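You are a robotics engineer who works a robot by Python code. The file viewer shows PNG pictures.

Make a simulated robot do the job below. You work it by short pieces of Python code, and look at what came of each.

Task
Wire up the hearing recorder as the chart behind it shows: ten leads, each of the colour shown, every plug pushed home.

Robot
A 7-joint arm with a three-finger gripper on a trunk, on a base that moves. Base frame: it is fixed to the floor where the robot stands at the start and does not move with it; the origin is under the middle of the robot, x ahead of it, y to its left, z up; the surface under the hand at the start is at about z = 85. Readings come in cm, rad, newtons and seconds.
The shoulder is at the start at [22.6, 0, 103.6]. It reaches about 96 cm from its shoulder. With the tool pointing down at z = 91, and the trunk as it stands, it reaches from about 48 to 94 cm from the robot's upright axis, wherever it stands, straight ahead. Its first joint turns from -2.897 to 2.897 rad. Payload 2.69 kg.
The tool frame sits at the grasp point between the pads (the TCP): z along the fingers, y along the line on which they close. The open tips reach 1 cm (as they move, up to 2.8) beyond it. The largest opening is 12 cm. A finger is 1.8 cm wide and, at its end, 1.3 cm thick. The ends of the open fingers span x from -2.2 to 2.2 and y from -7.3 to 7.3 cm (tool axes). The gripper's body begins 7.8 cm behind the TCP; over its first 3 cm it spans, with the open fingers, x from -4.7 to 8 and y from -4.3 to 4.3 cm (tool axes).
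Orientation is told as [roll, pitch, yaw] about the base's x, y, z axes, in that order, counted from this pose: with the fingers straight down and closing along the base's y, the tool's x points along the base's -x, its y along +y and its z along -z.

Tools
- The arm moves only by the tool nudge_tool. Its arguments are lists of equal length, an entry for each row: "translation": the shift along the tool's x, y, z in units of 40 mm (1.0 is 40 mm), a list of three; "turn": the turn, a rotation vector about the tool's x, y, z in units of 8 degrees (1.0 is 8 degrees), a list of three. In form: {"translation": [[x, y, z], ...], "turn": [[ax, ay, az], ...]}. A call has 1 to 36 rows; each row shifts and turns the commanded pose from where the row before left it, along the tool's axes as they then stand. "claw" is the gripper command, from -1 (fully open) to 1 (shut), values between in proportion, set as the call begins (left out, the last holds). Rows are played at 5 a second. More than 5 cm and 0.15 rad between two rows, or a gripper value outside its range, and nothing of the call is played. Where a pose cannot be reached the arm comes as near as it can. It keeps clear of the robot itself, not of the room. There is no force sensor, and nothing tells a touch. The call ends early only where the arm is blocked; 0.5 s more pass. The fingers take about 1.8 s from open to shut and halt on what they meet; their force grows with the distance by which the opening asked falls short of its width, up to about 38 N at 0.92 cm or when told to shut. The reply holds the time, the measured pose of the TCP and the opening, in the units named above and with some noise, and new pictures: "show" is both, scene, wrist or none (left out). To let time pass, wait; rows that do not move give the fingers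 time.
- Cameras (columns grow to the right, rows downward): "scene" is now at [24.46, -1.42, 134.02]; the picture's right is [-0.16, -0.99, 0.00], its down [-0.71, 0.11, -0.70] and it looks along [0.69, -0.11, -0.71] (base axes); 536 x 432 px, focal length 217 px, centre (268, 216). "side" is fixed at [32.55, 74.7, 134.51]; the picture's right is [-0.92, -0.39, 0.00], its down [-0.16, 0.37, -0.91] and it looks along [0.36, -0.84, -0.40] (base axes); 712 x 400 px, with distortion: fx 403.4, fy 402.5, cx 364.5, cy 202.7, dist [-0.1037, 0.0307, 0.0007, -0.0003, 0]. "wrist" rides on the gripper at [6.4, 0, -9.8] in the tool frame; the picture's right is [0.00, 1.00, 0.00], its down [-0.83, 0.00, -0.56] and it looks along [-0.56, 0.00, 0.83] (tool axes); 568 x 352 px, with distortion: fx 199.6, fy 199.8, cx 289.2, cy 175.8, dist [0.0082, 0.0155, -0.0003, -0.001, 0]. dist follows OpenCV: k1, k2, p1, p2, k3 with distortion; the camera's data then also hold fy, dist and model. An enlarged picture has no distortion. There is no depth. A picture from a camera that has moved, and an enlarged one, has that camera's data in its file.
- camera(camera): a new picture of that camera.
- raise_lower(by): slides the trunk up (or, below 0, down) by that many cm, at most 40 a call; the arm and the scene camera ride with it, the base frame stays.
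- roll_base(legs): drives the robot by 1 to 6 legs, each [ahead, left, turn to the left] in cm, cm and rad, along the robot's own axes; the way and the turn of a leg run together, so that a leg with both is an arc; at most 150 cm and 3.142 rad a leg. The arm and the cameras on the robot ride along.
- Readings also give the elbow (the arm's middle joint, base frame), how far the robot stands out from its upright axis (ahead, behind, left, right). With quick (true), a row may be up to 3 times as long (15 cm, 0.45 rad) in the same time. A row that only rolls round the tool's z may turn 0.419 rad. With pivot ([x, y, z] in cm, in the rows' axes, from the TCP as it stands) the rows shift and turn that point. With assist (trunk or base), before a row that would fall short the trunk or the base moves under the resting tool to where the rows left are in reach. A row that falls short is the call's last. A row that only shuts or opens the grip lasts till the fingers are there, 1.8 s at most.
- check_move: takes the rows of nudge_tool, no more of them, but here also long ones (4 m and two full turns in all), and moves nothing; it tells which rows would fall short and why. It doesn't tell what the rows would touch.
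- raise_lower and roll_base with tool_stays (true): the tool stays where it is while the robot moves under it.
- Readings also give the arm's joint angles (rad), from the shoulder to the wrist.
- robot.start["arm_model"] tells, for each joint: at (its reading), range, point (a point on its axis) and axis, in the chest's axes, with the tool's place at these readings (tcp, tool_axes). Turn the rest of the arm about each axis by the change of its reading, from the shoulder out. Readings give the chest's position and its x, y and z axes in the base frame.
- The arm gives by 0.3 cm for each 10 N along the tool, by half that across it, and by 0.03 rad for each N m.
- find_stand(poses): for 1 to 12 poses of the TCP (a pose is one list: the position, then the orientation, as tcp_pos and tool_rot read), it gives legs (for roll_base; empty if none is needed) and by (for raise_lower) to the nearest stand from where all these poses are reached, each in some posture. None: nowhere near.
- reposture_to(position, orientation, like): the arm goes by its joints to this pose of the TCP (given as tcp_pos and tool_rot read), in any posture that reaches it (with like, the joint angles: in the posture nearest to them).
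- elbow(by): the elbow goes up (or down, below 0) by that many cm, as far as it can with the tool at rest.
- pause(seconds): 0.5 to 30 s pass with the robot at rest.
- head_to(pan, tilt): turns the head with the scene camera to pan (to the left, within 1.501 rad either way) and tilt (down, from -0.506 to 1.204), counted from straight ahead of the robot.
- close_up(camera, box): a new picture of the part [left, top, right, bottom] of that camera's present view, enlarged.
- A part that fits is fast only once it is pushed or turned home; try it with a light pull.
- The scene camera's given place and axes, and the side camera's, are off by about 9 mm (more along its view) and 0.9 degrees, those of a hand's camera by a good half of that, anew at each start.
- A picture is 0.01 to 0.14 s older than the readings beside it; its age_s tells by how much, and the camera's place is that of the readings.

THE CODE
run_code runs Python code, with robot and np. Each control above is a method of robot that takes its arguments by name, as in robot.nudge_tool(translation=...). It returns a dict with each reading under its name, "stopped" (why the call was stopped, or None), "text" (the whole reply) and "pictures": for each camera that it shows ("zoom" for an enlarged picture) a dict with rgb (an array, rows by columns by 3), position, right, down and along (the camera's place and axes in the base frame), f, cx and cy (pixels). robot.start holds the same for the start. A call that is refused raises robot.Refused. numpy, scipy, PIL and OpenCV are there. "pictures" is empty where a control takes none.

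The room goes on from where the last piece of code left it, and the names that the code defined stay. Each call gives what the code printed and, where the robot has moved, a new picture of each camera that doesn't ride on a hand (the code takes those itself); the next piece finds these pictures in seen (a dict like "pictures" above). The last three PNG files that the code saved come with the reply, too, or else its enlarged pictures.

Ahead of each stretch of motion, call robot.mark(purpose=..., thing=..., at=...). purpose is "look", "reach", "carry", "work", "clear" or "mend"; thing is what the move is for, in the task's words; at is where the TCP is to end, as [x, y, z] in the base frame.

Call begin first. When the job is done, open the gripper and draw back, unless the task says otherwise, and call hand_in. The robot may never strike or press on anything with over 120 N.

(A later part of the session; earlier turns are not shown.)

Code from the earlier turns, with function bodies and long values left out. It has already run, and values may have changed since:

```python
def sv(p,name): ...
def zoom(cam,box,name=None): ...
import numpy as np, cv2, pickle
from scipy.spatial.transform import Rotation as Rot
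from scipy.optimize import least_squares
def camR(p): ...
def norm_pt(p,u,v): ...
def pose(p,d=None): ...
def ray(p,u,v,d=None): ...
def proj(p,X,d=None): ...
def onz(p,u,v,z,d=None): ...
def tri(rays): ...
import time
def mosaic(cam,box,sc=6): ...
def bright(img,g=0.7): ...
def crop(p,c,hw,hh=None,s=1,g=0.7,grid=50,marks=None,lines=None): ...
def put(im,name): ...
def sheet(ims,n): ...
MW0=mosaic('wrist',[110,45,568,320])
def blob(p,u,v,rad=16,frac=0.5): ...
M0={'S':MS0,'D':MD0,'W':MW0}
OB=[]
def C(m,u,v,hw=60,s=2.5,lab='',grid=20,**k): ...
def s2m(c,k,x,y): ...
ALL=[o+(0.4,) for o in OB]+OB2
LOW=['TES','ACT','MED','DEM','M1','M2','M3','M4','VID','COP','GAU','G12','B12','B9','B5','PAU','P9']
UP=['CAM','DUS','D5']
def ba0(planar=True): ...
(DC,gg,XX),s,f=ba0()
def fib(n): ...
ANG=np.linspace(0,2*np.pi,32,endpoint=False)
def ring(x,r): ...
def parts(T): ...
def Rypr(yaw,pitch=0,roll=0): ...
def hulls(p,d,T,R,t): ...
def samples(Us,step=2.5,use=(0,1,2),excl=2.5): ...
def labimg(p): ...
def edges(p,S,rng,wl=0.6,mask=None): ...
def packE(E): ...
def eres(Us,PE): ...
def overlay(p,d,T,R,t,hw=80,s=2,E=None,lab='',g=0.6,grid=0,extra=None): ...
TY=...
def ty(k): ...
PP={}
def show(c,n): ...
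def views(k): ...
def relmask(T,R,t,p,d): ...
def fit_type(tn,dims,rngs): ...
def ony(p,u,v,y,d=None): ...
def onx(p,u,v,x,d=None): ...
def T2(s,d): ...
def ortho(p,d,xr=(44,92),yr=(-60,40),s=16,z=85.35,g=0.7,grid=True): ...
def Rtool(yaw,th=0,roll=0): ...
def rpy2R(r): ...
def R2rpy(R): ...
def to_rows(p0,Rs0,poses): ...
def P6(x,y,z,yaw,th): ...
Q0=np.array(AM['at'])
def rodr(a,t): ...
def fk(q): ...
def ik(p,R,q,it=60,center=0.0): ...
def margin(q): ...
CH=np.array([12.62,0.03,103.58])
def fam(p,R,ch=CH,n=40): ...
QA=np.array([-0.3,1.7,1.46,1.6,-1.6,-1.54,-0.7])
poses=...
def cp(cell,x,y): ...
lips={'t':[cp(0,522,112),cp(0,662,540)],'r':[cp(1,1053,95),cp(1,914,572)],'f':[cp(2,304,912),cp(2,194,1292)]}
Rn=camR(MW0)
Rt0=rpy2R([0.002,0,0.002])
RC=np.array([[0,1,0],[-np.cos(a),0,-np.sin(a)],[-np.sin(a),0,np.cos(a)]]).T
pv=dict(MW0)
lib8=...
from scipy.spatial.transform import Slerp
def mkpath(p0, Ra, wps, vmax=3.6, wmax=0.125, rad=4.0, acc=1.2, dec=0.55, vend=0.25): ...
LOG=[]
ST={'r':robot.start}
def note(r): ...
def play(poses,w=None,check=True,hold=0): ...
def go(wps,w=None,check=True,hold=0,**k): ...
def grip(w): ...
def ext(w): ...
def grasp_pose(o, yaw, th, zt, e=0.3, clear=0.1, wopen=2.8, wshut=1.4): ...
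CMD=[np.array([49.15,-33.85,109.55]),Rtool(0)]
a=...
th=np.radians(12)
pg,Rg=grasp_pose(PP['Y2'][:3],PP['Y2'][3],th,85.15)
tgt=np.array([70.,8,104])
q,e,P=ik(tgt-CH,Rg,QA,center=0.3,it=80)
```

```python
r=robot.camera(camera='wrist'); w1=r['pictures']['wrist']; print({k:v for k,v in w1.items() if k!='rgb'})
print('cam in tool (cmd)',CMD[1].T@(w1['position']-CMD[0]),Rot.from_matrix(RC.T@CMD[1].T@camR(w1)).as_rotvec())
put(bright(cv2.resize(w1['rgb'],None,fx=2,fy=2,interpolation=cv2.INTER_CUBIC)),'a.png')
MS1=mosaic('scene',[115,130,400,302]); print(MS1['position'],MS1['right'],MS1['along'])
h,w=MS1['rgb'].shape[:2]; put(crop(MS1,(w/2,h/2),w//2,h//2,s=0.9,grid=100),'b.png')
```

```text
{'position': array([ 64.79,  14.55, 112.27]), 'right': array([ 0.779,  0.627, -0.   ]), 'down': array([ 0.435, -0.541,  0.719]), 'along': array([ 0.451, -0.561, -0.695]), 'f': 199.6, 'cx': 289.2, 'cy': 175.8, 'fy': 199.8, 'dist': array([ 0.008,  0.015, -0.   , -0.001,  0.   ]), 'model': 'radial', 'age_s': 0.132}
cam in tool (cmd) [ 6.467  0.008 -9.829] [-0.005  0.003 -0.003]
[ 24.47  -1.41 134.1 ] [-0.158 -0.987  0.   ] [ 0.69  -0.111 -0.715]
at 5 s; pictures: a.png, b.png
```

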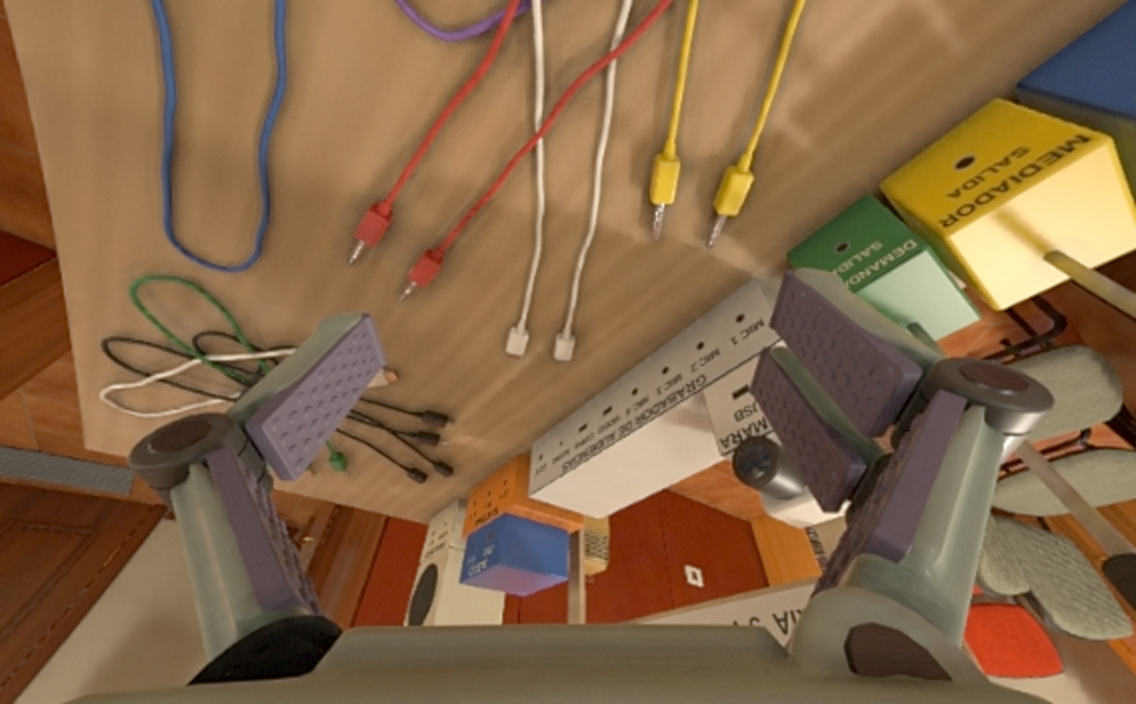

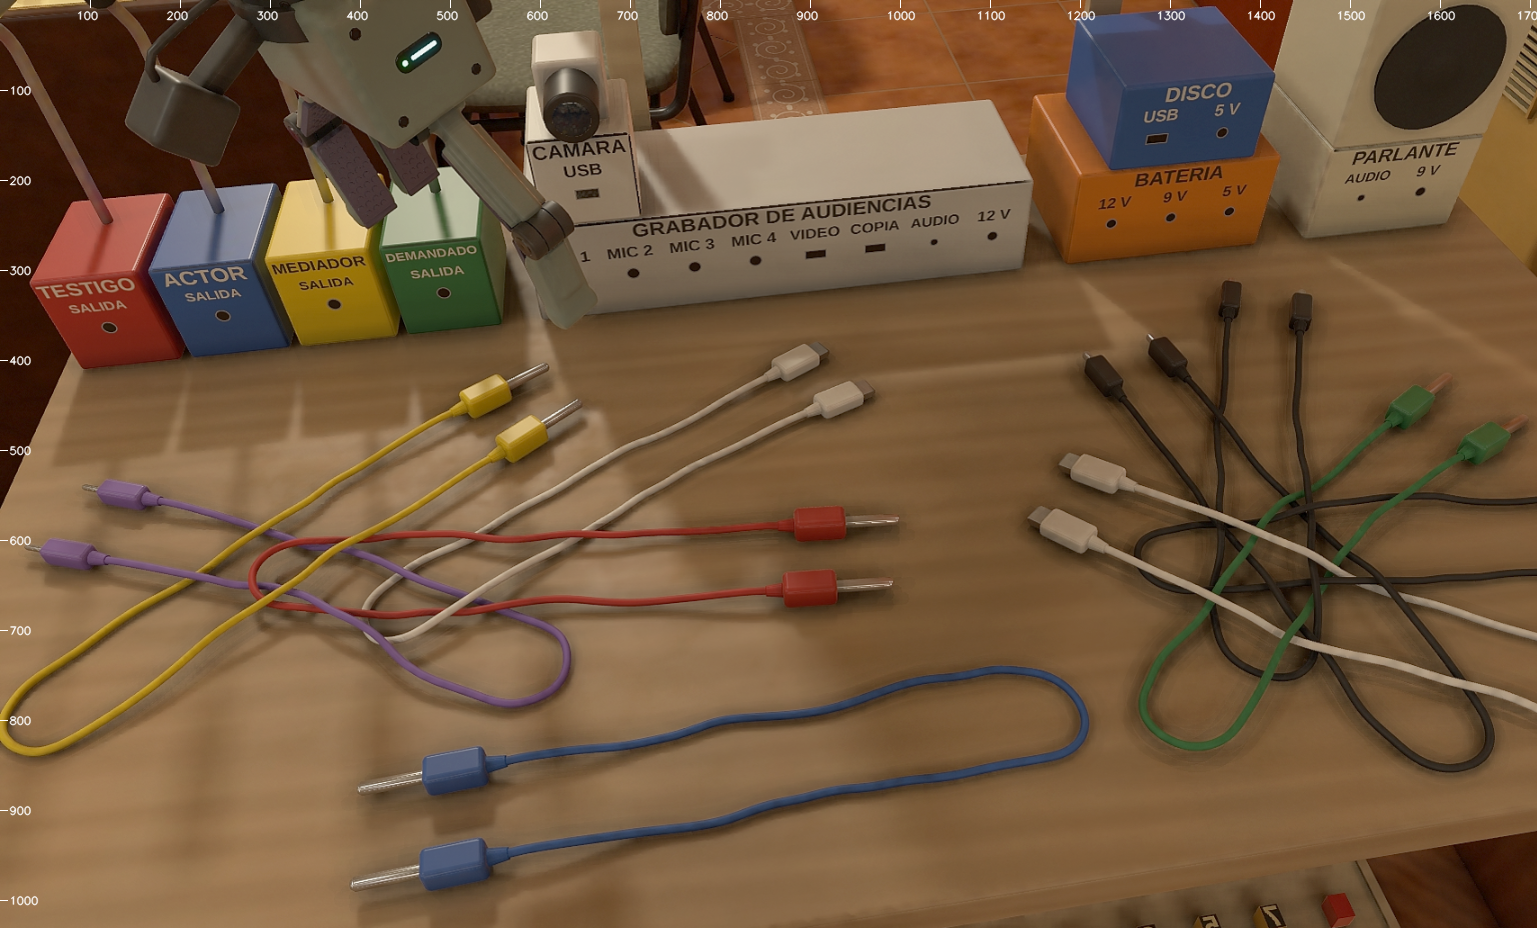

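```python
MW1=mosaic('wrist',[165,60,500,280]); MW1['cmd']=(CMD[0].copy(),CMD[1].copy())
MW0['cmd']=(np.array([49.15,-33.85,109.55]),Rtool(0))
SK={n:XX[n].copy() for n in LOW+UP}
for n,c,p,uv in OB:
    if (c=='D' and n in('TES','MED','M1','CAM')) or (c=='W' and n in('B9','D5','DUS','PAU','GAU','COP','M4')):
        _,a,cont=blob(p,*uv,rad=13); Q=np.array([onx(p,*u,SK[n][0],DC[c]) for u in cont]); print(n,c,np.ptp(Q[:,1]).round(3),np.ptp(Q[:,2]).round(3))
lib9=r'''
def sk_outline(n):
    if n in('VID','COP','CAM','DUS'):
        a,b=0.68,0.305; return np.array([[0,a,b],[0,-a,b],[0,-a,-b],[0,a,-b]])
    r=0.255 if n in('GAU','PAU') else (0.355 if n in('G12','B12','B9','B5','P9','D5') else 0.397)
    return np.c_[np.zeros(32),r*np.cos(ANG),r*np.sin(ANG)]
def setpose(p,R,t):
    q=dict(p); q.update(position=np.array(t),right=R[:,0],down=R[:,1],along=R[:,2]); return q
def find_sockets(p,d=None,names=None,off=(0,0),tol=0.3,search=1.0):
    out={}; h,w=p['rgb'].shape[:2]; R,t=pose(p,d)
    for n in names or SK:
        if (SK[n]-t)@R[:,2]<3: continue
        U=proj(p,SK[n]+sk_outline(n),d); c=proj(p,SK[n],d); A=cv2.contourArea(U.astype(np.float32)); rad=np.linalg.norm(U-c,axis=1).max()
        cen=cv2.moments(U.astype(np.float32)); cen=np.array([cen['m10'],cen['m01']])/cen['m00']
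        g=c+off
        if A<20 or not(rad*1.2<g[0]<w-rad*1.2 and rad*1.2<g[1]<h-rad*1.2): continue
        try: uv,a,cont=blob(p,*g,rad=max(rad*1.35*search,9))
        except Exception as e: continue
        if abs(a/A-1)<tol and np.all(np.abs(np.ptp(cont,axis=0)/np.ptp(U,axis=0)-1)<0.22): out[n]=uv-(cen-c)
    return out
def wrist_pose(cmd,he,n=None):
    p,R=cmd
    if n is not None: p=p+n[:3]; R=Rot.from_rotvec(n[3:]).as_matrix()@R
    return R@RC@Rot.from_rotvec(he[3:]).as_matrix(),p+R@(np.array([6.4,0,-9.8])+he[:3])
'''
open('lib9.py','w').write(lib9); exec(lib9)
o1=find_sockets(MS1,DC['S']); print('S1',{n:(uv-proj(MS1,SK[n],DC['S'])).round(1).tolist() for n,uv in o1.items()})
h,w=MW1['rgb'].shape[:2]; put(crop(MW1,(w/2,h/2),w//2,h//2,s=0.75,grid=100,marks=[proj(MW1,SK[n],DC['W']) for n in SK]),'a.png')
o2=find_sockets(MW1,DC['W'],search=2); print('W1',{n:(uv-proj(MW1,SK[n],DC['W'])).round(1).tolist() for n,uv in o2.items()})
```

```text
TES D 0.749 0.728
MED D 0.779 0.765
M1 D 0.76 0.75
CAM D 1.377 0.62
PAU W 0.487 0.46
B9 W 0.677 0.665
D5 W 0.613 0.607
DUS W 1.287 0.52
GAU W 0.472 0.435
COP W 1.35 0.581
M4 W 0.772 0.749
S1 {'TES': [0.0, 0.3], 'ACT': [0.1, 0.3], 'MED': [0.0, 0.2], 'M2': [0.1, 0.4], 'M3': [-0.1, 0.3], 'M4': [-0.1, 0.3], 'VID': [-0.1, 0.2], 'COP': [-0.2, 0.3], 'GAU': [-0.1, 0.3], 'G12': [-0.1, 0.3], 'B12': [-0.2, 0.3], 'B9': [-0.1, 0.3], 'B5': [-0.1, 0.3], 'PAU': [-0.2, 0.3], 'P9': [-0.3, 0.3], 'CAM': [-0.2, 0.1], 'DUS': [-0.2, 0.3]}
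W1 {'MED': [-15.6, -2.2], 'DEM': [-15.0, -1.0], 'M1': [-14.0, -0.3], 'M2': [-13.5, -0.1], 'M3': [-12.8, 0.1], 'M4': [-12.3, 0.3], 'VID': [-12.0, 0.4], 'COP': [-11.6, 0.6], 'GAU': [-11.4, 0.8], 'G12': [-11.2, 1.0], 'B12': [-10.7, 1.2], 'B9': [-10.5, 1.1], 'B5': [-10.3, 1.2], 'PAU': [-9.7, 1.3], 'P9': [-9.6, 1.4], 'D5': [-10.7, 1.8]}
at 5 s; pictures: a.png
```

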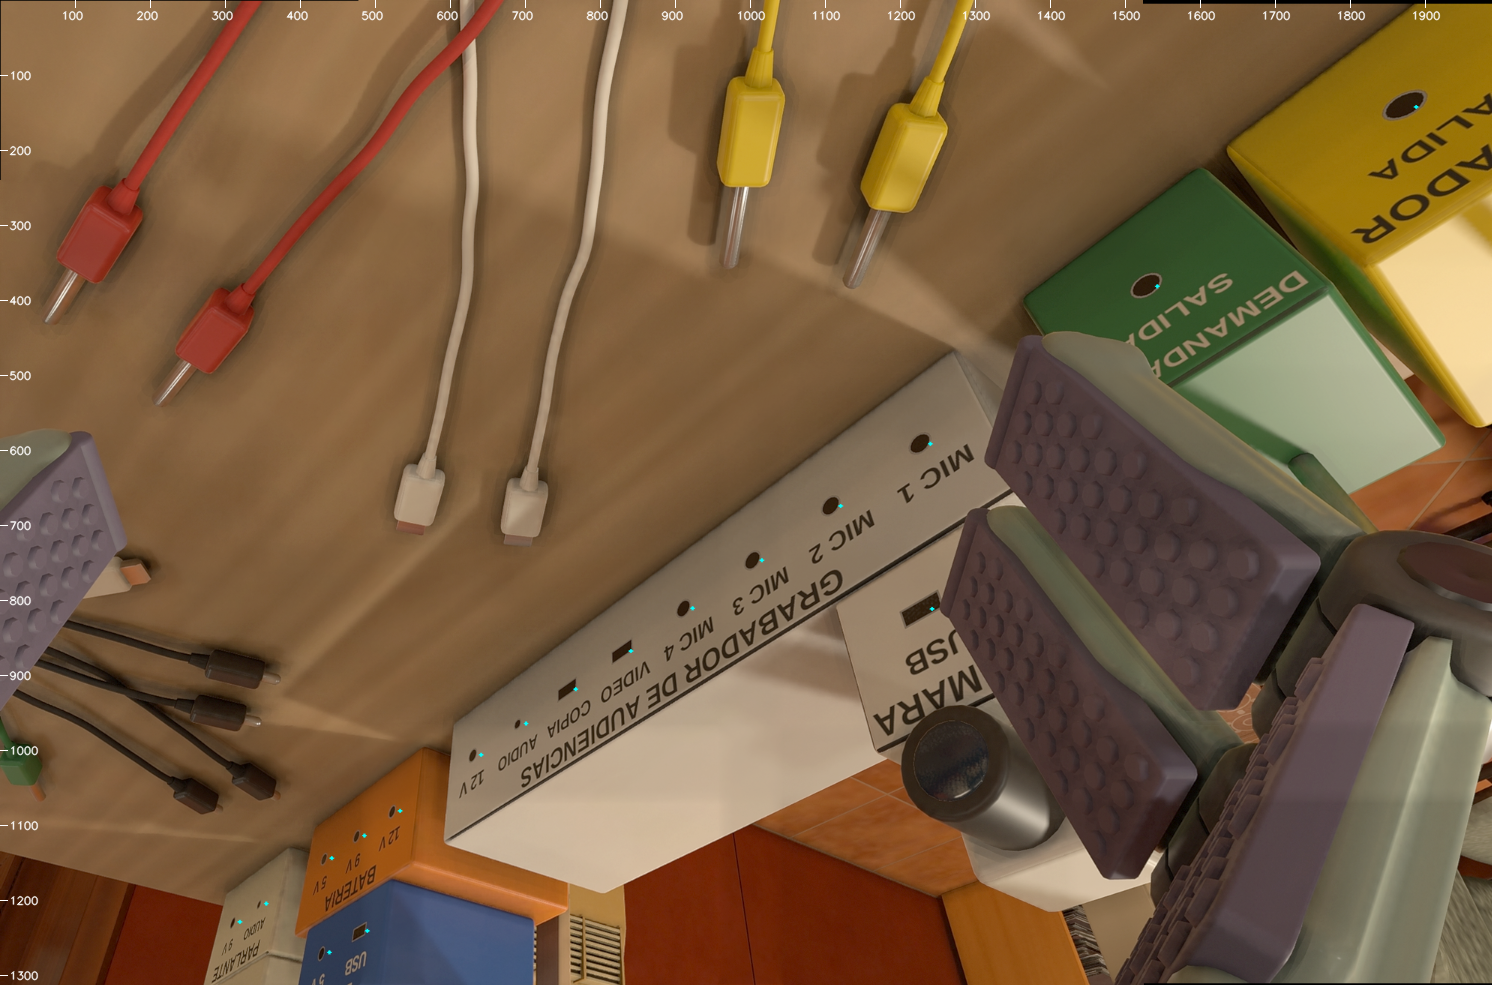

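```python
def sk_outline(n):
    if n in('VID','COP','CAM','DUS'):
        a,b=0.66,0.285; return np.array([[0,a,b],[0,-a,b],[0,-a,-b],[0,a,-b]])
    r=0.235 if n in('GAU','PAU') else (0.335 if n in('G12','B12','B9','B5','P9','D5') else 0.378)
    return np.c_[np.zeros(32),r*np.cos(ANG),r*np.sin(ANG)]
uv,a,cont=blob(MW1,921/.75,609/.75,rad=34); o2['CAM']=uv
VW=[dict(c=c,p=M0[c],o={o[0]:(o[3],o[4]) for o in ALL if o[1]==c and o[0]!='rG2'}) for c in 'SDW']
VW.append(dict(c='S',p=MS1,o={n:(u,0.4) for n,u in o1.items()})); VW.append(dict(c='W',p=MW1,o={n:(u,0.4) for n,u in o2.items()}))
def pvw(p):
    q=dict(p); q.update(position=np.array([6.4,0,-9.8]),right=RC[:,0],down=RC[:,1],along=RC[:,2]); return q
LIP=[(pvw(MW0),11.99,lips)]
def lip_res(d):
    r=[]
    for p,w,L in LIP:
        z=ext(w)-0.1
        for k,y,xs in (('t',-w/2,(0.86,-0.86)),('r',w/2,(2.16,0.44)),('f',w/2,(-0.44,-2.16))):
            if k in L:
                for uv,x in zip(L[k],xs): r.append((proj(p,[x,y,z],d)-uv)/4)
    return np.concatenate(r)
def ba(sw=(0.05,0.002),verbose=True):
    global DC,SK,XX,GG
    nm=sorted({n for v in VW for n in v['o']}); nv=len(VW)
    x0=np.r_[DC['S'],DC['D'],DC['W'],[88.3,0,88.26,85.8],np.zeros(6*nv),np.concatenate([XX[n] for n in nm])]
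    def unp(x): return {c:x[6*i:6*i+6] for i,c in enumerate('SDW')},x[18:22],x[22:22+6*nv].reshape(nv,6),dict(zip(nm,x[22+6*nv:].reshape(-1,3)))
    def f(x):
        d,g,N,X=unp(x); r=[]
        for v,n_ in zip(VW,N):
            ks=list(v['o']); U=proj(v['p'],np.array([X[k] for k in ks]),d[v['c']]+n_)
            r.append(((U-np.array([v['o'][k][0] for k in ks]))/np.array([v['o'][k][1] for k in ks])[:,None]).ravel())
            s=sw if v['c']=='W' else ((0.02,0.0005) if v['c']=='S' else (1e-3,1e-5)); r.append(n_/np.repeat(s,3))
        for c,k in (('S',1),('D',1),('W',0.6)): r.append(d[c]/(k*np.array([.4,.4,.7,.009,.009,.009])))
        for n in LOW: r.append([(X[n][0]-g[0]-g[1]*X[n][1])/0.02,(X[n][2]-g[2])/0.01])
        for n in UP: r.append([(X[n][0]-g[0]-g[1]*X[n][1])/0.1])
        for a,b,L in (('M1','G12',28.0),('TES','DEM',20.4),('B12','B5',8.4)): r.append([(X[a][1]-X[b][1]-L)/0.02])
        for n in nm:
            if n[0] in 'rt': r.append([(X[n][2]-g[3])/0.15])
        r.append(lip_res(d['W']))
        return np.concatenate(r)
    s=least_squares(f,x0,loss='soft_l1',f_scale=2,max_nfev=15); DC,GG,N,X=unp(s.x); XX.update(X); SK={n:XX[n].copy() for n in LOW+UP}
    for v,n_ in zip(VW,N): v['d']=DC[v['c']]+n_
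    if verbose:
        print('cost',s.cost,GG,DC,'lips',lip_res(DC['W'])*4)
        for v,n_ in zip(VW,N): print(v['c'],n_[:3],n_[3:]*1000,'rms',np.sqrt(np.mean([np.sum((proj(v['p'],XX[k],v['d'])-v['o'][k][0])**2) for k in v['o'] if k in SK])).round(2))
ba((0.01,0.0003)); ba((0.08,0.003))
for n in SK: print(n,SK[n])
```

```text
cost 410.8104765337837 [88.307 -0.006 88.263 85.8  ] {'S': array([-0.241, -0.024,  0.279,  0.001, -0.012,  0.004]), 'D': array([ 0.081,  0.069,  0.147,  0.003, -0.008, -0.004]), 'W': array([-0.059,  0.009, -0.148, -0.002,  0.001,  0.004])} lips [ 30.896 -20.944  27.698 -23.021  16.075 -21.405  13.771 -21.985  14.355 -22.726  12.384 -23.543]
S [-0.  0.  0.] [-0.096 -0.059  0.002] rms 0.08
D [-0.  0. -0.] [ 0. -0. -0.] rms 0.1
W [-0.001  0.    -0.   ] [-0.158 -5.998 -0.336] rms 0.14
S [ 0.  0. -0.] [0.098 0.028 0.01 ] rms 0.1
W [ 0.004 -0.     0.004] [-0.174  2.616  0.406] rms 7.77
cost 355.9833018155645 [88.301 -0.006 88.261 85.8  ] {'S': array([-0.241, -0.024,  0.279,  0.001, -0.012,  0.004]), 'D': array([ 0.081,  0.069,  0.147,  0.003, -0.008, -0.004]), 'W': array([-0.058,  0.008, -0.148, -0.001,  0.002,  0.003])} lips [ 29.735 -19.192  26.461 -21.231  14.628 -19.317  12.481 -20.04   13.129 -20.823  11.259 -21.678]
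S [-0.  0.  0.] [-0.097 -0.059  0.001] rms 0.08
D [-0.  0. -0.] [ 0. -0. -0.] rms 0.1
W [-0.  0. -0.] [-1.704 -6.87  -0.364] rms 0.11
S [ 0.  0. -0.] [0.099 0.03  0.01 ] rms 0.1
W [ 0.    -0.     0.001] [-1.692  1.977  0.928] rms 7.79
TES [88.124 34.759 88.266]
ACT [88.162 27.954 88.265]
MED [88.2   21.152 88.264]
DEM [88.241 14.343 88.261]
M1 [88.29   6.225 88.265]
M2 [88.314  2.213 88.266]
M3 [88.332 -1.801 88.264]
M4 [88.354 -5.813 88.265]
VID [88.376 -9.827 88.264]
COP [ 88.397 -13.836  88.264]
GAU [ 88.419 -17.845  88.26 ]
G12 [ 88.442 -21.855  88.263]
B12 [ 88.49  -30.187  88.263]
B9 [ 88.513 -34.402  88.263]
B5 [ 88.54  -38.617  88.263]
PAU [ 88.591 -48.258  88.263]
P9 [ 88.615 -52.679  88.263]
CAM [88.301  4.212 94.471]
DUS [ 88.489 -32.188  94.49 ]
D5 [ 88.522 -36.604  94.486]
at 5 s; pictures: none, as the robot has not moved
```

```python
_ls=least_squares
def least_squares(f,x0,**k):
    k.setdefault('x_scale','jac'); k['max_nfev']=max(k.get('max_nfev',40),40) if len(x0)>60 else k.get('max_nfev',40)
    return _ls(f,x0,**k)
t=time.time()
ba((0.01,0.0003)); ba((0.08,0.003)); print(time.time()-t)
for n in SK: print(n,SK[n])
```

```text
cost 165.9052233522239 [88.091 -0.001 88.122 85.748] {'S': array([-0.437, -0.012,  0.383, -0.002, -0.011,  0.006]), 'D': array([-0.254, -0.164,  0.07 , -0.001, -0.003, -0.008]), 'W': array([ 0.261, -0.232, -0.003, -0.002, -0.005,  0.006])} lips [ 1.814  4.043  1.942  1.287 -0.171 -0.439 -0.959 -0.255  0.35  -0.774 -0.297 -1.39 ]
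S [0.001 0.001 0.008] [-0.084 -0.048 -0.019] rms 0.07
D [-0. -0.  0.] [-0. -0. -0.] rms 0.7
W [-0.003 -0.    -0.   ] [ 0.034 -0.206  0.08 ] rms 0.1
S [-0.002 -0.001 -0.008] [0.077 0.019 0.037] rms 0.96
W [ 0.002 -0.001 -0.001] [-0.025  0.163 -0.038] rms 5.9
cost 161.01894139144042 [88.213 -0.003 88.208 85.773] {'S': array([-0.391,  0.035,  0.388,  0.   , -0.012,  0.005]), 'D': array([-0.122, -0.082,  0.091,  0.   , -0.005, -0.006]), 'W': array([ 0.206, -0.258,  0.014, -0.004, -0.002,  0.005])} lips [ 0.447  2.483  0.527  0.076  1.179 -0.257 -0.389 -0.31   0.577 -0.969 -0.657 -1.875]
S [0.001 0.001 0.008] [-0.08  -0.047 -0.013] rms 0.08
D [-0. -0.  0.] [ 0. -0. -0.] rms 0.78
W [-0.021  0.05  -0.012] [-0.101 -3.796 -0.123] rms 0.07
S [-0.002 -0.001 -0.008] [0.081 0.017 0.029] rms 1.09
W [-0.03  -0.049  0.   ] [-1.978  1.286  3.673] rms 5.47
4.905669212341309
TES [88.101 34.798 88.209]
ACT [88.122 27.999 88.209]
MED [88.141 21.199 88.207]
DEM [88.166 14.397 88.205]
M1 [88.195  6.295 88.206]
M2 [88.208  2.295 88.208]
M3 [88.218 -1.705 88.208]
M4 [88.231 -5.703 88.209]
VID [88.243 -9.708 88.208]
COP [ 88.256 -13.704  88.208]
GAU [ 88.267 -17.704  88.206]
G12 [ 88.281 -21.704  88.208]
B12 [ 88.31  -30.008  88.208]
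B9 [ 88.322 -34.21   88.208]
B5 [ 88.338 -38.411  88.208]
PAU [ 88.37  -48.018  88.207]
P9 [ 88.384 -52.42   88.207]
CAM [88.2    4.522 94.516]
DUS [ 88.312 -32.007  94.413]
D5 [ 88.316 -36.406  94.415]
at 5 s; pictures: none, as the robot has not moved
```

```python
v=VW[4]; print({k:(proj(v['p'],XX[k],v['d'])-v['o'][k][0]).round(1).tolist() for k in v['o']})
del v['o']['CAM']
ba((0.01,0.0003)); ba((0.08,0.003))
print({k:(proj(v['p'],XX[k],v['d'])-v['o'][k][0]).round(1).tolist() for k in v['o']})
for n in ('TES','M1','G12','P9','CAM','DUS'): print(n,SK[n])
```

```text
{'MED': [0.1, 0.1], 'DEM': [0.2, 0.0], 'M1': [0.2, 0.0], 'M2': [0.2, 0.0], 'M3': [0.1, -0.0], 'M4': [0.1, -0.0], 'VID': [0.1, 0.0], 'COP': [0.0, 0.0], 'GAU': [0.0, -0.0], 'G12': [0.0, -0.1], 'B12': [0.0, -0.1], 'B9': [0.0, 0.0], 'B5': [-0.0, 0.0], 'PAU': [-0.2, 0.1], 'P9': [-0.1, 0.1], 'D5': [0.3, 0.1], 'CAM': [-22.5, -0.2]}
cost 15.094780594440563 [88.078 -0.002 88.128 85.692] {'S': array([-0.395,  0.189,  0.423,  0.   , -0.012,  0.006]), 'D': array([-0.063,  0.041,  0.12 ,  0.   , -0.005, -0.005]), 'W': array([ 0.26 , -0.232, -0.008, -0.002, -0.005,  0.005])} lips [ 2.157  3.842  2.195  1.042 -0.363 -0.15  -1.165 -0.062  0.137 -0.621 -0.524 -1.3  ]
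S [-0.001  0.001  0.006] [-0.071 -0.046 -0.005] rms 0.06
D [-0.  0.  0.] [ 0. -0. -0.] rms 0.11
W [-0.003 -0.    -0.001] [-0.005 -0.167  0.117] rms 0.07
S [-0.    -0.001 -0.006] [0.072 0.016 0.023] rms 0.05
W [ 0.002 -0.002 -0.001] [ 0.016  0.129 -0.079] rms 0.09
cost 12.450846587408218 [88.132 -0.004 88.116 85.66 ] {'S': array([-0.359,  0.21 ,  0.42 ,  0.001, -0.012,  0.005]), 'D': array([ 0.061,  0.112,  0.128,  0.001, -0.007, -0.005]), 'W': array([ 0.235, -0.225,  0.013, -0.002, -0.003,  0.003])} lips [ 0.651  1.503  0.496 -0.768  0.81  -0.064 -0.593  0.131  0.44  -0.388 -0.688 -1.01 ]
S [-0.001  0.001  0.006] [-0.07  -0.046 -0.003] rms 0.06
D [0. 0. 0.] [ 0. -0. -0.] rms 0.1
W [-0.043  0.013 -0.014] [-0.636 -1.792  0.674] rms 0.05
S [ 0.    -0.001 -0.006] [0.073 0.015 0.018] rms 0.05
W [ 0.017 -0.019 -0.014] [-0.445 -0.273  0.856] rms 0.06
{'MED': [-0.0, -0.0], 'DEM': [0.0, 0.0], 'M1': [0.1, 0.0], 'M2': [0.1, 0.0], 'M3': [-0.0, -0.0], 'M4': [-0.0, -0.0], 'VID': [-0.0, 0.0], 'COP': [-0.1, 0.0], 'GAU': [-0.0, -0.0], 'G12': [0.0, -0.1], 'B12': [0.0, -0.1], 'B9': [0.0, 0.0], 'B5': [0.1, 0.0], 'PAU': [-0.0, 0.1], 'P9': [0.0, 0.1], 'D5': [-0.1, -0.1]}
TES [87.992 34.816 88.117]
M1 [88.11   6.323 88.116]
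G12 [ 88.216 -21.677  88.116]
P9 [ 88.341 -52.397  88.116]
CAM [88.117  4.323 94.318]
DUS [ 88.251 -31.98   94.325]
at 5 s; pictures: none, as the robot has not moved
```

```python
ba((0.02,0.0008),verbose=False); print(GG,DC)
for v in VW: v['p']['d']=v['d']
def pbox(p,T,R,t):
    U=np.vstack(hulls(p,p['d'],T,R,t)); h,w=p['rgb'].shape[:2]; return U.min()>5 and U[:,0].max()<w-5 and U[:,1].max()<h-5
VIS={k:[M0[c] for c in views(k)] for k in PP}
for k in ('Y1','Y2','W1','W2','R1','R2'): VIS[k]+=[MS1,MW1]
for k in ('U1','U2'): VIS[k]+=[MS1]
for k in PP:
    PP[k][:2]+=[-0.2,0.12]; PP[k][2]-=0.14; PP[k][4:]=0
TY['J'].update(L=2.7,W=1.45,H=1.45,r=0.22,pl=3.0,pd=0.635,r0=0.4,r1=0.26);TY['P'].update(L=2.7,W=1.15,H=1.15,r=0.22,pl=1.4,pd=0.35,r0=0.4,r1=0.26)
TY['K'].update(L=2.7,W=1.2,H=1.2,r=0.22,pl=0.95,pd=0.55,r0=0.4,r1=0.26);TY['W'].update(L=2.7,W=1.7,H=1.0,r=0.22,pl=0.95,pw=1.2,ph=0.45,r0=0.38,r1=0.26)
PINW=0.25
def getE(p,T,R,t,rng,use=(0,1,2),mask=None):
    rm=relmask(T,R,t,p,p['d']); m=rm if mask is None else (lambda i,q,n: rm(i,q,n) or mask(i,q,n))
    E=edges(p,samples(hulls(p,p['d'],T,R,t),use=use),rng,mask=m)
    return [(i,q,n,w*(1,PINW,0.4)[i]) for i,q,n,w in E]
def fit_type2(ks,dims,rngs,zt=84.97):
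    T=TY[ty(ks[0])]; T0=dict(T)
    for it,rng in enumerate(rngs):
        PE={(k,j):packE(getE(p,T,Rypr(*PP[k][3:]),PP[k][:3],rng)) for k in ks for j,p in enumerate(VIS[k])}
        dd=dims if it>1 else []
        def f(x):
            T2=dict(T); T2.update(zip(dd,x)); n=len(dd); r=[[(T2[a]-T0[a])/0.3 for a in dd]]; PT=parts(T2)
            for j,k in enumerate(ks):
                q=x[n+6*j:n+6*j+6]; R=Rypr(*q[3:]); Wp=[P@R.T+q[:3] for P in PT]
                for jj,p in enumerate(VIS[k]): r.append(eres([proj(p,P,p['d']) for P in Wp],PE[k,jj]))
                r.append([(q[2]-zt-T2['H']/2)/0.2,q[4]/0.01,q[5]/0.005])
            return np.concatenate(r)
        s=_ls(f,np.r_[[T[a] for a in dd],np.concatenate([PP[k] for k in ks])],loss='cauchy',f_scale=0.5,max_nfev=8,x_scale='jac')
        T.update(zip(dd,s.x))
        for j,k in enumerate(ks): PP[k]=s.x[len(dd)+6*j:len(dd)+6*j+6].copy()
    print({a:round(float(b),3) for a,b in T.items()},np.median(abs(s.fun)).round(2))
    for k in ks: print('  ',k,PP[k],'table',round(PP[k][2]-T['H']/2,3))
t=time.time()
fit_type2(['Y1','Y2','R1','R2','U1','U2','G1','G2'],['L','W','H','r','pl'],[10,7,4,3,2.5])
fit_type2(['W1','W2','W3','W4'],['L','W','H','r','pl'],[10,7,4,3,2.5])
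fit_type2(['K1','K2','K3','K4','K5','K6'],['L','W','H','r','pl'],[6,4,3,2.5])
fit_type2(['P1','P2'],['L','W','H','r','pl'],[6,4,3,2.5])
print(time.time()-t)
put(sheet([overlay(p,p['d'],TY[ty(k)],Rypr(*PP[k][3:]),PP[k][:3],hw=130 if p is MW1 else 87,s=1.2*(1 if p is MW1 else 1.5),lab=k) for k in ('Y1','Y2','W1','W2') for p in VIS[k]],6),'a.png')
```

```text
[88.099 -0.003 88.116 85.672] {'S': array([-0.391,  0.205,  0.429,  0.001, -0.012,  0.006]), 'D': array([-0.013,  0.077,  0.126,  0.001, -0.006, -0.005]), 'W': array([ 0.256, -0.232, -0.002, -0.002, -0.005,  0.005])}
{'L': 2.777, 'W': 1.485, 'H': 1.472, 'r': 0.294, 'pl': 2.941, 'pd': 0.635, 'pc': 0.7, 'rl': 1.0, 'r0': 0.4, 'r1': 0.26} 0.13
   Y1 [81.124 10.74  85.682 -1.035 -0.002 -0.036] table 84.946
   Y2 [77.087  8.522 85.695 -0.918 -0.001 -0.01 ] table 84.958
   R1 [66.624 -8.064 85.705 -1.662  0.003  0.002] table 84.969
   R2 [62.299 -6.884 85.713 -1.651 -0.001  0.002] table 84.977
   U1 [54.495 13.46  85.711  1.626 -0.001  0.   ] table 84.975
   U2 [49.891 13.194 85.717  1.629  0.001  0.025] table 84.981
   G1 [ 70.829 -44.023  85.679  -1.036   0.007  -0.   ] table 84.943
   G2 [ 67.054 -46.596  85.692  -1.116   0.088   0.015] table 84.956
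{'L': 2.83, 'W': 1.707, 'H': 1.015, 'r': 0.337, 'pl': 0.724, 'pw': 1.2, 'ph': 0.45, 'rl': 1.0, 'r0': 0.38, 'r1': 0.26} 0.09
   W1 [81.319 -8.47  85.441 -1.064 -0.    -0.   ] table 84.934
   W2 [ 77.28  -10.669  85.439  -1.192   0.001  -0.   ] table 84.932
   W3 [ 68.954 -21.858  85.46    0.777   0.121   0.   ] table 84.952
   W4 [ 65.177 -19.002  85.472   0.716   0.09   -0.   ] table 84.964
{'L': 2.702, 'W': 1.212, 'H': 1.203, 'r': 0.222, 'pl': 0.914, 'pd': 0.55, 'pc': 0.7, 'rl': 1.0, 'r0': 0.4, 'r1': 0.26} 0.14
   K1 [ 83.184 -37.083  85.572  -0.452   0.001  -0.   ] table 84.97
   K2 [ 81.127 -41.087  85.577  -0.461   0.001  -0.001] table 84.975
   K3 [ 77.329 -25.542  85.576   0.207   0.004   0.001] table 84.974
   K4 [ 78.37  -30.083  85.583   0.188   0.009   0.   ] table 84.981
   K5 [ 61.115 -53.826  85.657  -1.7    -0.001  -0.   ] table 85.055
   K6 [ 56.546 -53.645  85.582  -1.675   0.001  -0.001] table 84.981
{'L': 2.763, 'W': 1.196, 'H': 1.157, 'r': 0.288, 'pl': 1.303, 'pd': 0.35, 'pc': 0.7, 'rl': 1.0, 'r0': 0.4, 'r1': 0.26} 0.1
   P1 [76.087 33.142 85.533  1.175  0.009  0.   ] table 84.954
   P2 [71.901 34.962 85.544  1.198  0.017  0.   ] table 84.966
30.990580558776855
at 5 s; pictures: a.png
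```

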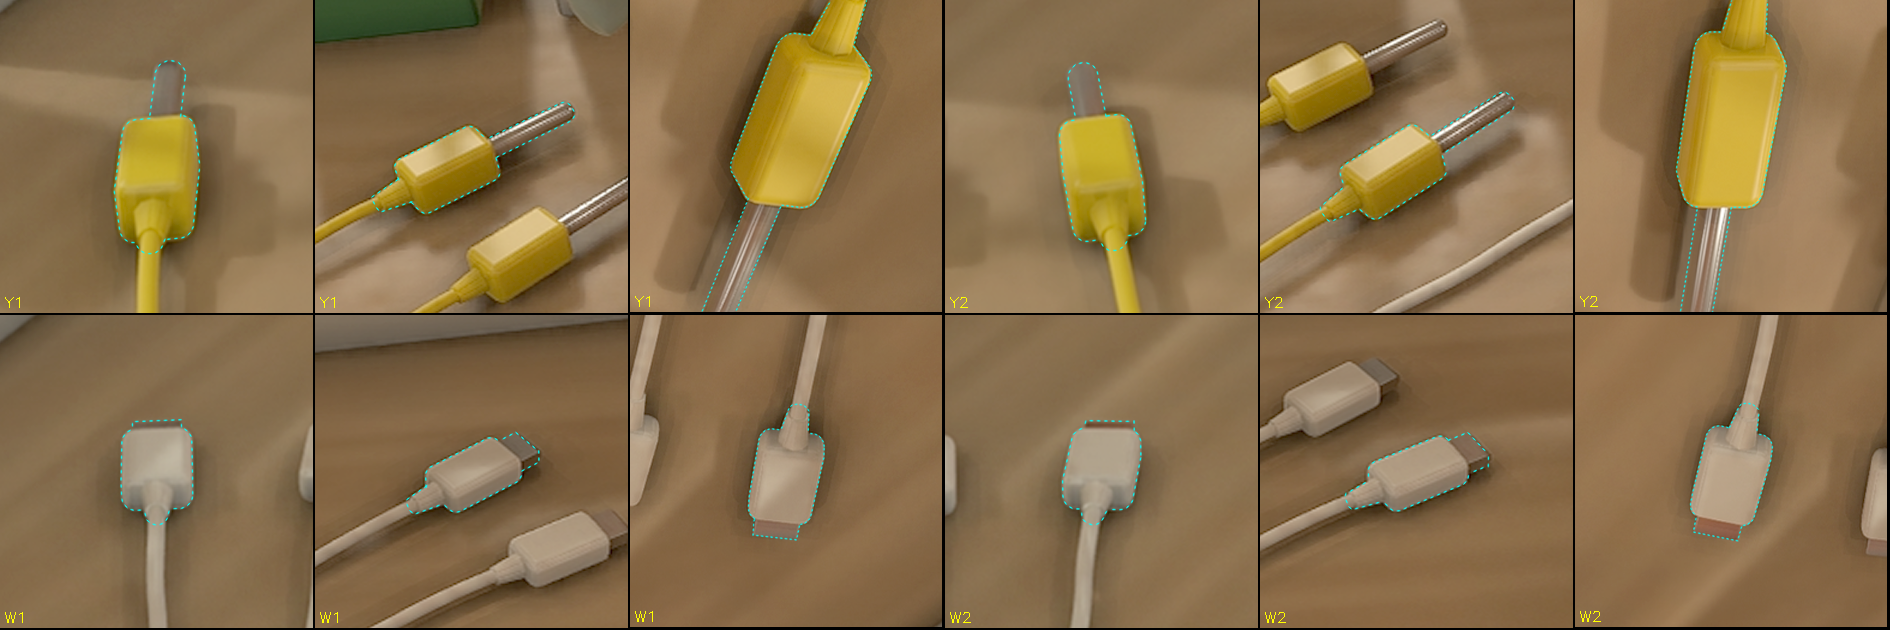

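```python
ZT=84.96
th=np.radians(12)
pg,Rg=grasp_pose(PP['Y2'][:3],PP['Y2'][3],th,ZT,e=0.25,clear=0.1,wopen=2.8,wshut=1.45); print(pg)
robot.mark(purpose='reach',thing='yellow lead, first plug',at=pg.tolist())
r=go([(pg+[-0.6,0.6,7],Rg),(pg+[0,0,2.6],Rg)],w=2.8,vmax=2.6)
def wshot(box=(215,95,365,260)):
    p=mosaic('wrist',list(box)); p['cmd']=(CMD[0].copy(),CMD[1].copy()); p['d']=DC['W'].copy(); p['w']=ST['r']['width']
    Rt=camR(p)@RC.T; p['tool']=(p['position']-Rt@np.array([6.4,0,-9.8]),Rt)
    print('tool by camera - cmd',p['tool'][0]-CMD[0],Rot.from_matrix(Rt@CMD[1].T).as_rotvec()*1000)
    return p
def full(p,name,s=1,**k):
    h,w=p['rgb'].shape[:2]; put(crop(p,(w/2,h/2),w//2,h//2,s=s,**k),name)
def outline(p,T,R,t):
    L=[]
    for i,q,n in samples(hulls(p,p['d'],T,R,t),step=6,excl=0): tn=np.array([-n[1],n[0]]); L.append((q-tn*1.2,q+tn*1.2,(0,255,255)))
    return L
W2_=wshot((205,90,375,270))
full(W2_,'a.png',lines=outline(W2_,TY['J'],Rypr(*PP['Y2'][3:]),PP['Y2'][:3]),g=0.65)
```

```text
[75.285 10.877 88.245]
t 7.5 tcp [75.27 10.96 90.91] err [-0.015  0.083  0.065] rot err [0.004 0.001 0.003] w 2.85 q [-1.13  1.6   1.34  1.7  -1.7  -1.6   0.32] 
tool by camera - cmd [ 0.049 -0.001 -0.026] [3.208 0.785 5.768]
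at 7 s; pictures: scene, side, a.png
```

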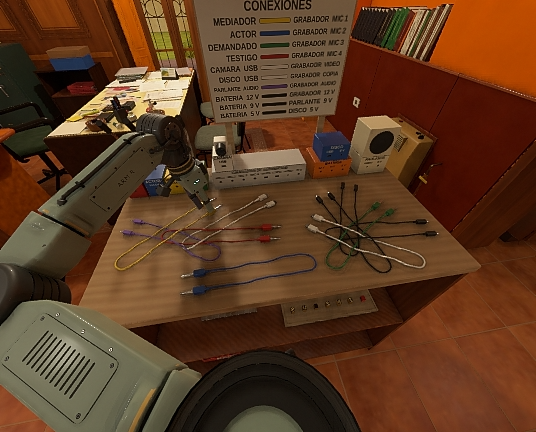

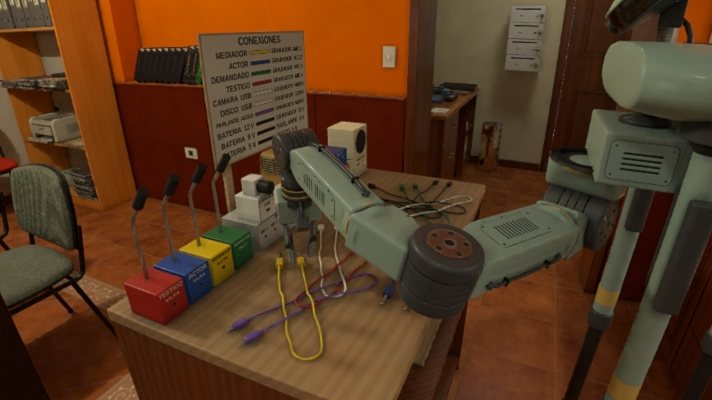

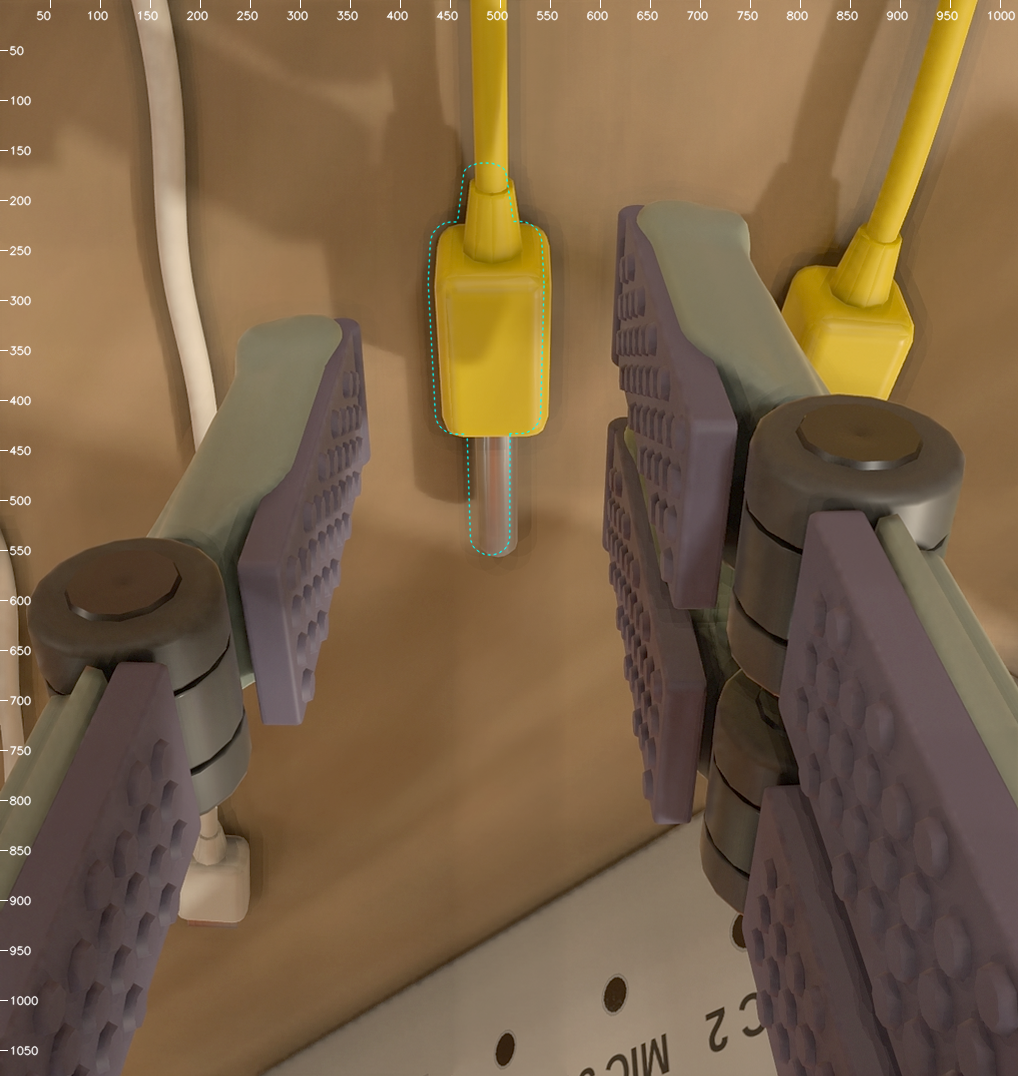

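```python
lips2={'t':[np.array([360,328.]),np.array([370,458.])],'r':[np.array([618,213.]),np.array([612,360.])],'f':[np.array([608,428.]),np.array([603,548.])]}
pv2=pvw(W2_)
for k,y in (('t',-1.425),('r',1.425),('f',1.425)):
    xs={'t':(0.86,-0.86),'r':(2.16,0.44),'f':(-0.44,-2.16)}[k]
    print(k,[onx(pv2,*uv,x,DC['W']) for uv,x in zip(lips2[k],xs)],[(proj(pv2,[x,y,ext(2.85)-0.1],DC['W'])-uv).round(1) for uv,x in zip(lips2[k],xs)])
def finger_lines(p,tool,w,d):
    tp,R=tool; L=[]; z=ext(w)
    for (x0,x1,s) in ((-0.9,0.9,-1),(0.4,2.2,1),(-2.2,-0.4,1)):
        c=[proj(p,tp+R@np.array([x,s*y,z]),d) for x,y in ((x0,w/2),(x1,w/2),(x1,w/2+1.3),(x0,w/2+1.3))]
        L+=[(c[i],c[(i+1)%4],(0,255,0)) for i in range(4)]
    return L
def box_lines(p,tool,d,xr,yr,zr,col=(255,0,255)):
    tp,R=tool; L=[]; V=[(i,j,k) for i in(0,1) for j in(0,1) for k in(0,1)]
    f=lambda v:proj(p,tp+R@np.array([xr[v[0]],yr[v[1]],zr[v[2]]]),d)
    return [(f(a),f(b),col) for a in V for b in V if a<b and sum(abs(np.subtract(a,b)))==1]
def shot(cam,X,half=(40,30)):
    base=robot.camera(camera=cam)['pictures'][cam]; d=DC['S' if cam=='scene' else 'D']; c=proj(base,X,d)
    p=mosaic(cam,[c[0]-half[0],c[1]-half[1],c[0]+half[0],c[1]+half[1]]); p['d']=d.copy(); return p
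D2=shot('side',CMD[0]+[0,0,3],(55,58)); S2=shot('scene',CMD[0]+[0,0,3],(44,35))
for p,n in ((D2,'a.png'),(S2,'b.png')):
    full(p,n,s=1.6,lines=finger_lines(p,W2_['tool'],2.85,p['d'])+box_lines(p,W2_['tool'],p['d'],(-4.7,-3),(-1.5,1.5),(-12.6,-8.9)),g=0.55)
```

```text
t [array([ 0.86 , -1.414,  2.609]), array([-0.86 , -1.424,  2.643])] [array([-0.2, -3.1]), array([ 0.3, -2. ])]
r [array([2.16 , 1.414, 2.635]), array([0.44 , 1.424, 2.621])] [array([ 0.6, -1.8]), array([-0.4, -2.7])]
f [array([-0.44 ,  1.414,  2.604]), array([-2.16 ,  1.421,  2.581])] [array([ 0.4, -3.6]), array([-0.3, -5. ])]
at 7 s; pictures: a.png, b.png
```

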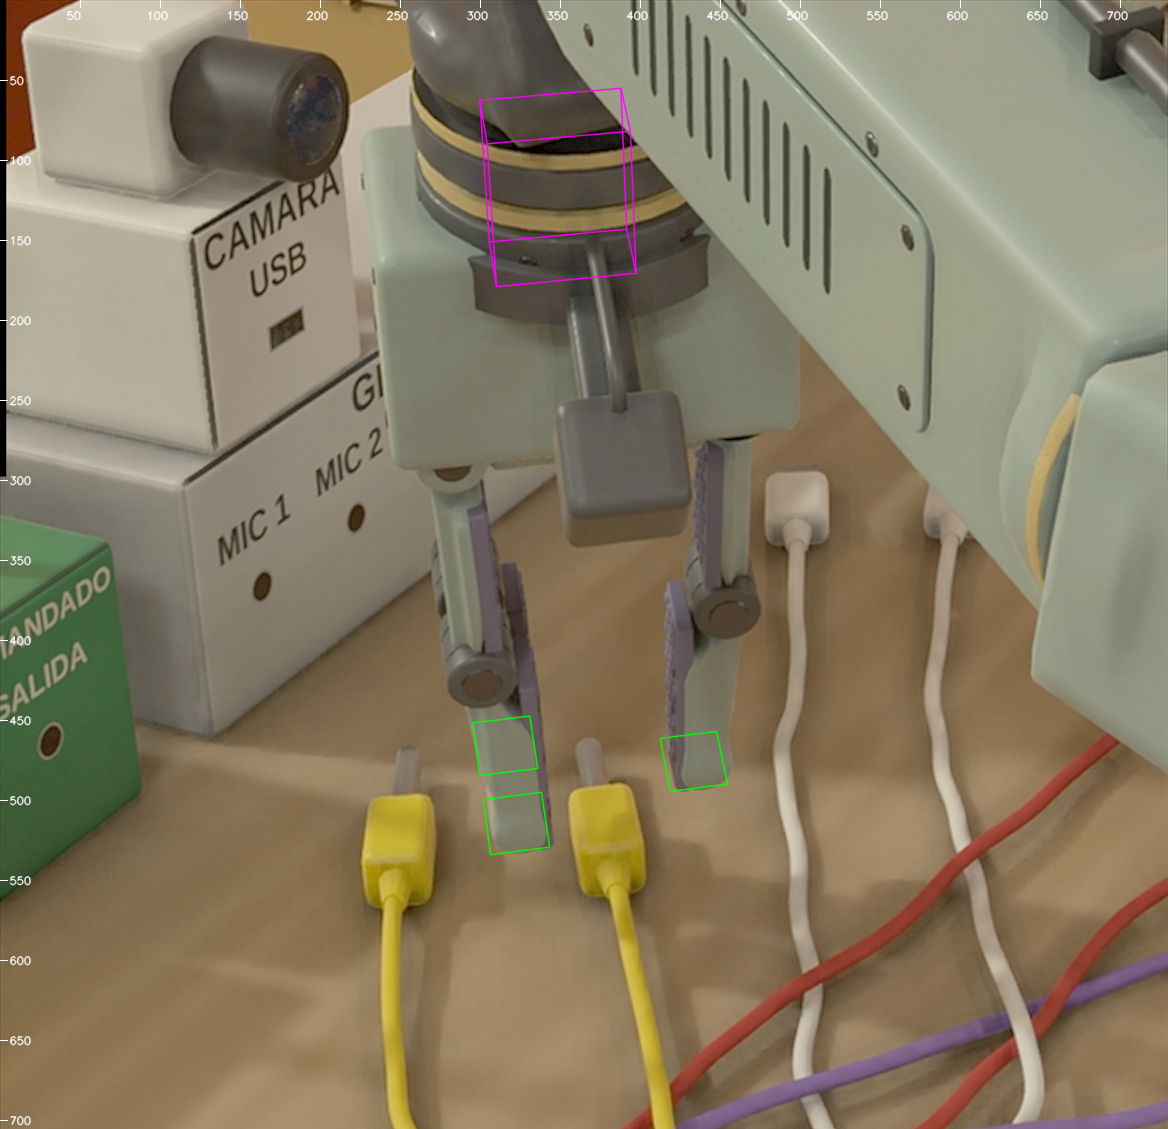

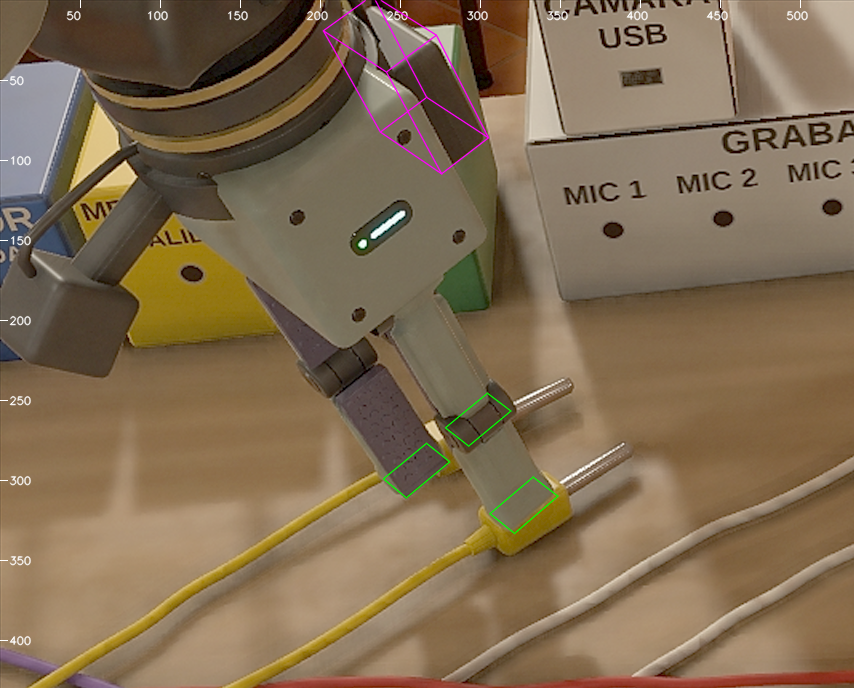

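```python
for T in TY.values(): T['rl']=0.85; T['r1']=0.28
def fit_plug(ps,T,q0,sig,rngs=(14,8,4,2.5),masks=None,prior=None,use=(0,1,2),extra=None):
    q=np.array(q0,float); q0=np.array(q0 if prior is None else prior,float); PT=parts(T); sig=np.array(sig,float)
    for rng in rngs:
        PE=[packE(getE(p,T,Rypr(*q[3:]),q[:3],rng*p.get('rs',1),use=use,mask=None if masks is None else masks[j])) for j,p in enumerate(ps)]
        def f(x):
            R=Rypr(*x[3:]); Wp=[P@R.T+x[:3] for P in PT]
            return np.concatenate([eres([proj(p,P,p['d']) for P in Wp],E)*p.get('wt',1) for p,E in zip(ps,PE)])
        # robust weights by hand so that the priors stay quadratic
        w=np.ones(len(f(q)))
        for k in range(4):
            s=_ls(lambda x:np.r_[f(x)*w*0.35,(x-q0)/sig,[] if extra is None else extra(x)],q,x_scale='jac',max_nfev=6); q=s.x
            w=1/np.sqrt(1+(f(q)/max(0.6,rng/5))**2)
    e=f(q); return q,(len(e),round(float(np.median(abs(e))),2))
q,inf=fit_plug([W2_],TY['J'],PP['Y2'],[1,1,0.5,0.2,0.01,0.005]); print(q,inf,q-PP['Y2'])
print({n:(uv-proj(W2_,SK[n],W2_['d'])).round(1) for n,uv in find_sockets(W2_,W2_['d']).items()})
def tocmd(p,R,pic):
    # the command that puts the tool there, by the error seen in this picture
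    return p-(pic['tool'][0]-pic['cmd'][0]),(pic['tool'][1]@pic['cmd'][1].T).T@R
pg,Rg=grasp_pose(q[:3],q[3],th,q[2]-TY['J']['H']/2,e=0.25,clear=0.1,wopen=2.8,wshut=1.45); print(pg)
pg,Rg=tocmd(pg,Rg,W2_); print(pg,pg-CMD[0])
```

```text
[77.173  8.582 85.749 -0.913  0.    -0.008] (328, 0.15) [0.086 0.059 0.054 0.005 0.002 0.001]
{'M3': array([4.4, 0.4]), 'M4': array([4.3, 0.2])}
[75.36  10.927 88.298]
[75.311 10.928 88.324] [ 0.026  0.051 -2.522]
at 7 s; pictures: none, as the robot has not moved
```

```python
pg[2]=88.29
r=go([(pg,Rg)],vmax=1.2,dec=0.35,vend=0.15)
r=grip(0.7)
W3_=wshot((235,110,345,230))
full(W3_,'a.png',s=1.5,lines=outline(W3_,TY['J'],Rypr(*q[3:]),q[:3]),g=0.6)
```

```text
t 8.6 tcp [75.38 10.95 88.3 ] err [0.069 0.022 0.01 ] rot err [-0.003  0.003  0.003] w 2.85 q [-1.14  1.57  1.38  1.71 -1.67 -1.56  0.33] 
t 9.6 tcp [75.38 10.95 88.3 ] err [0.069 0.022 0.01 ] rot err [-0.003  0.003  0.003] w 1.51 q [-1.14  1.57  1.38  1.71 -1.67 -1.56  0.33] 
tool by camera - cmd [ 0.105 -0.08  -0.065] [-2.572  2.408  8.013]
at 10 s; pictures: scene, side, a.png
```

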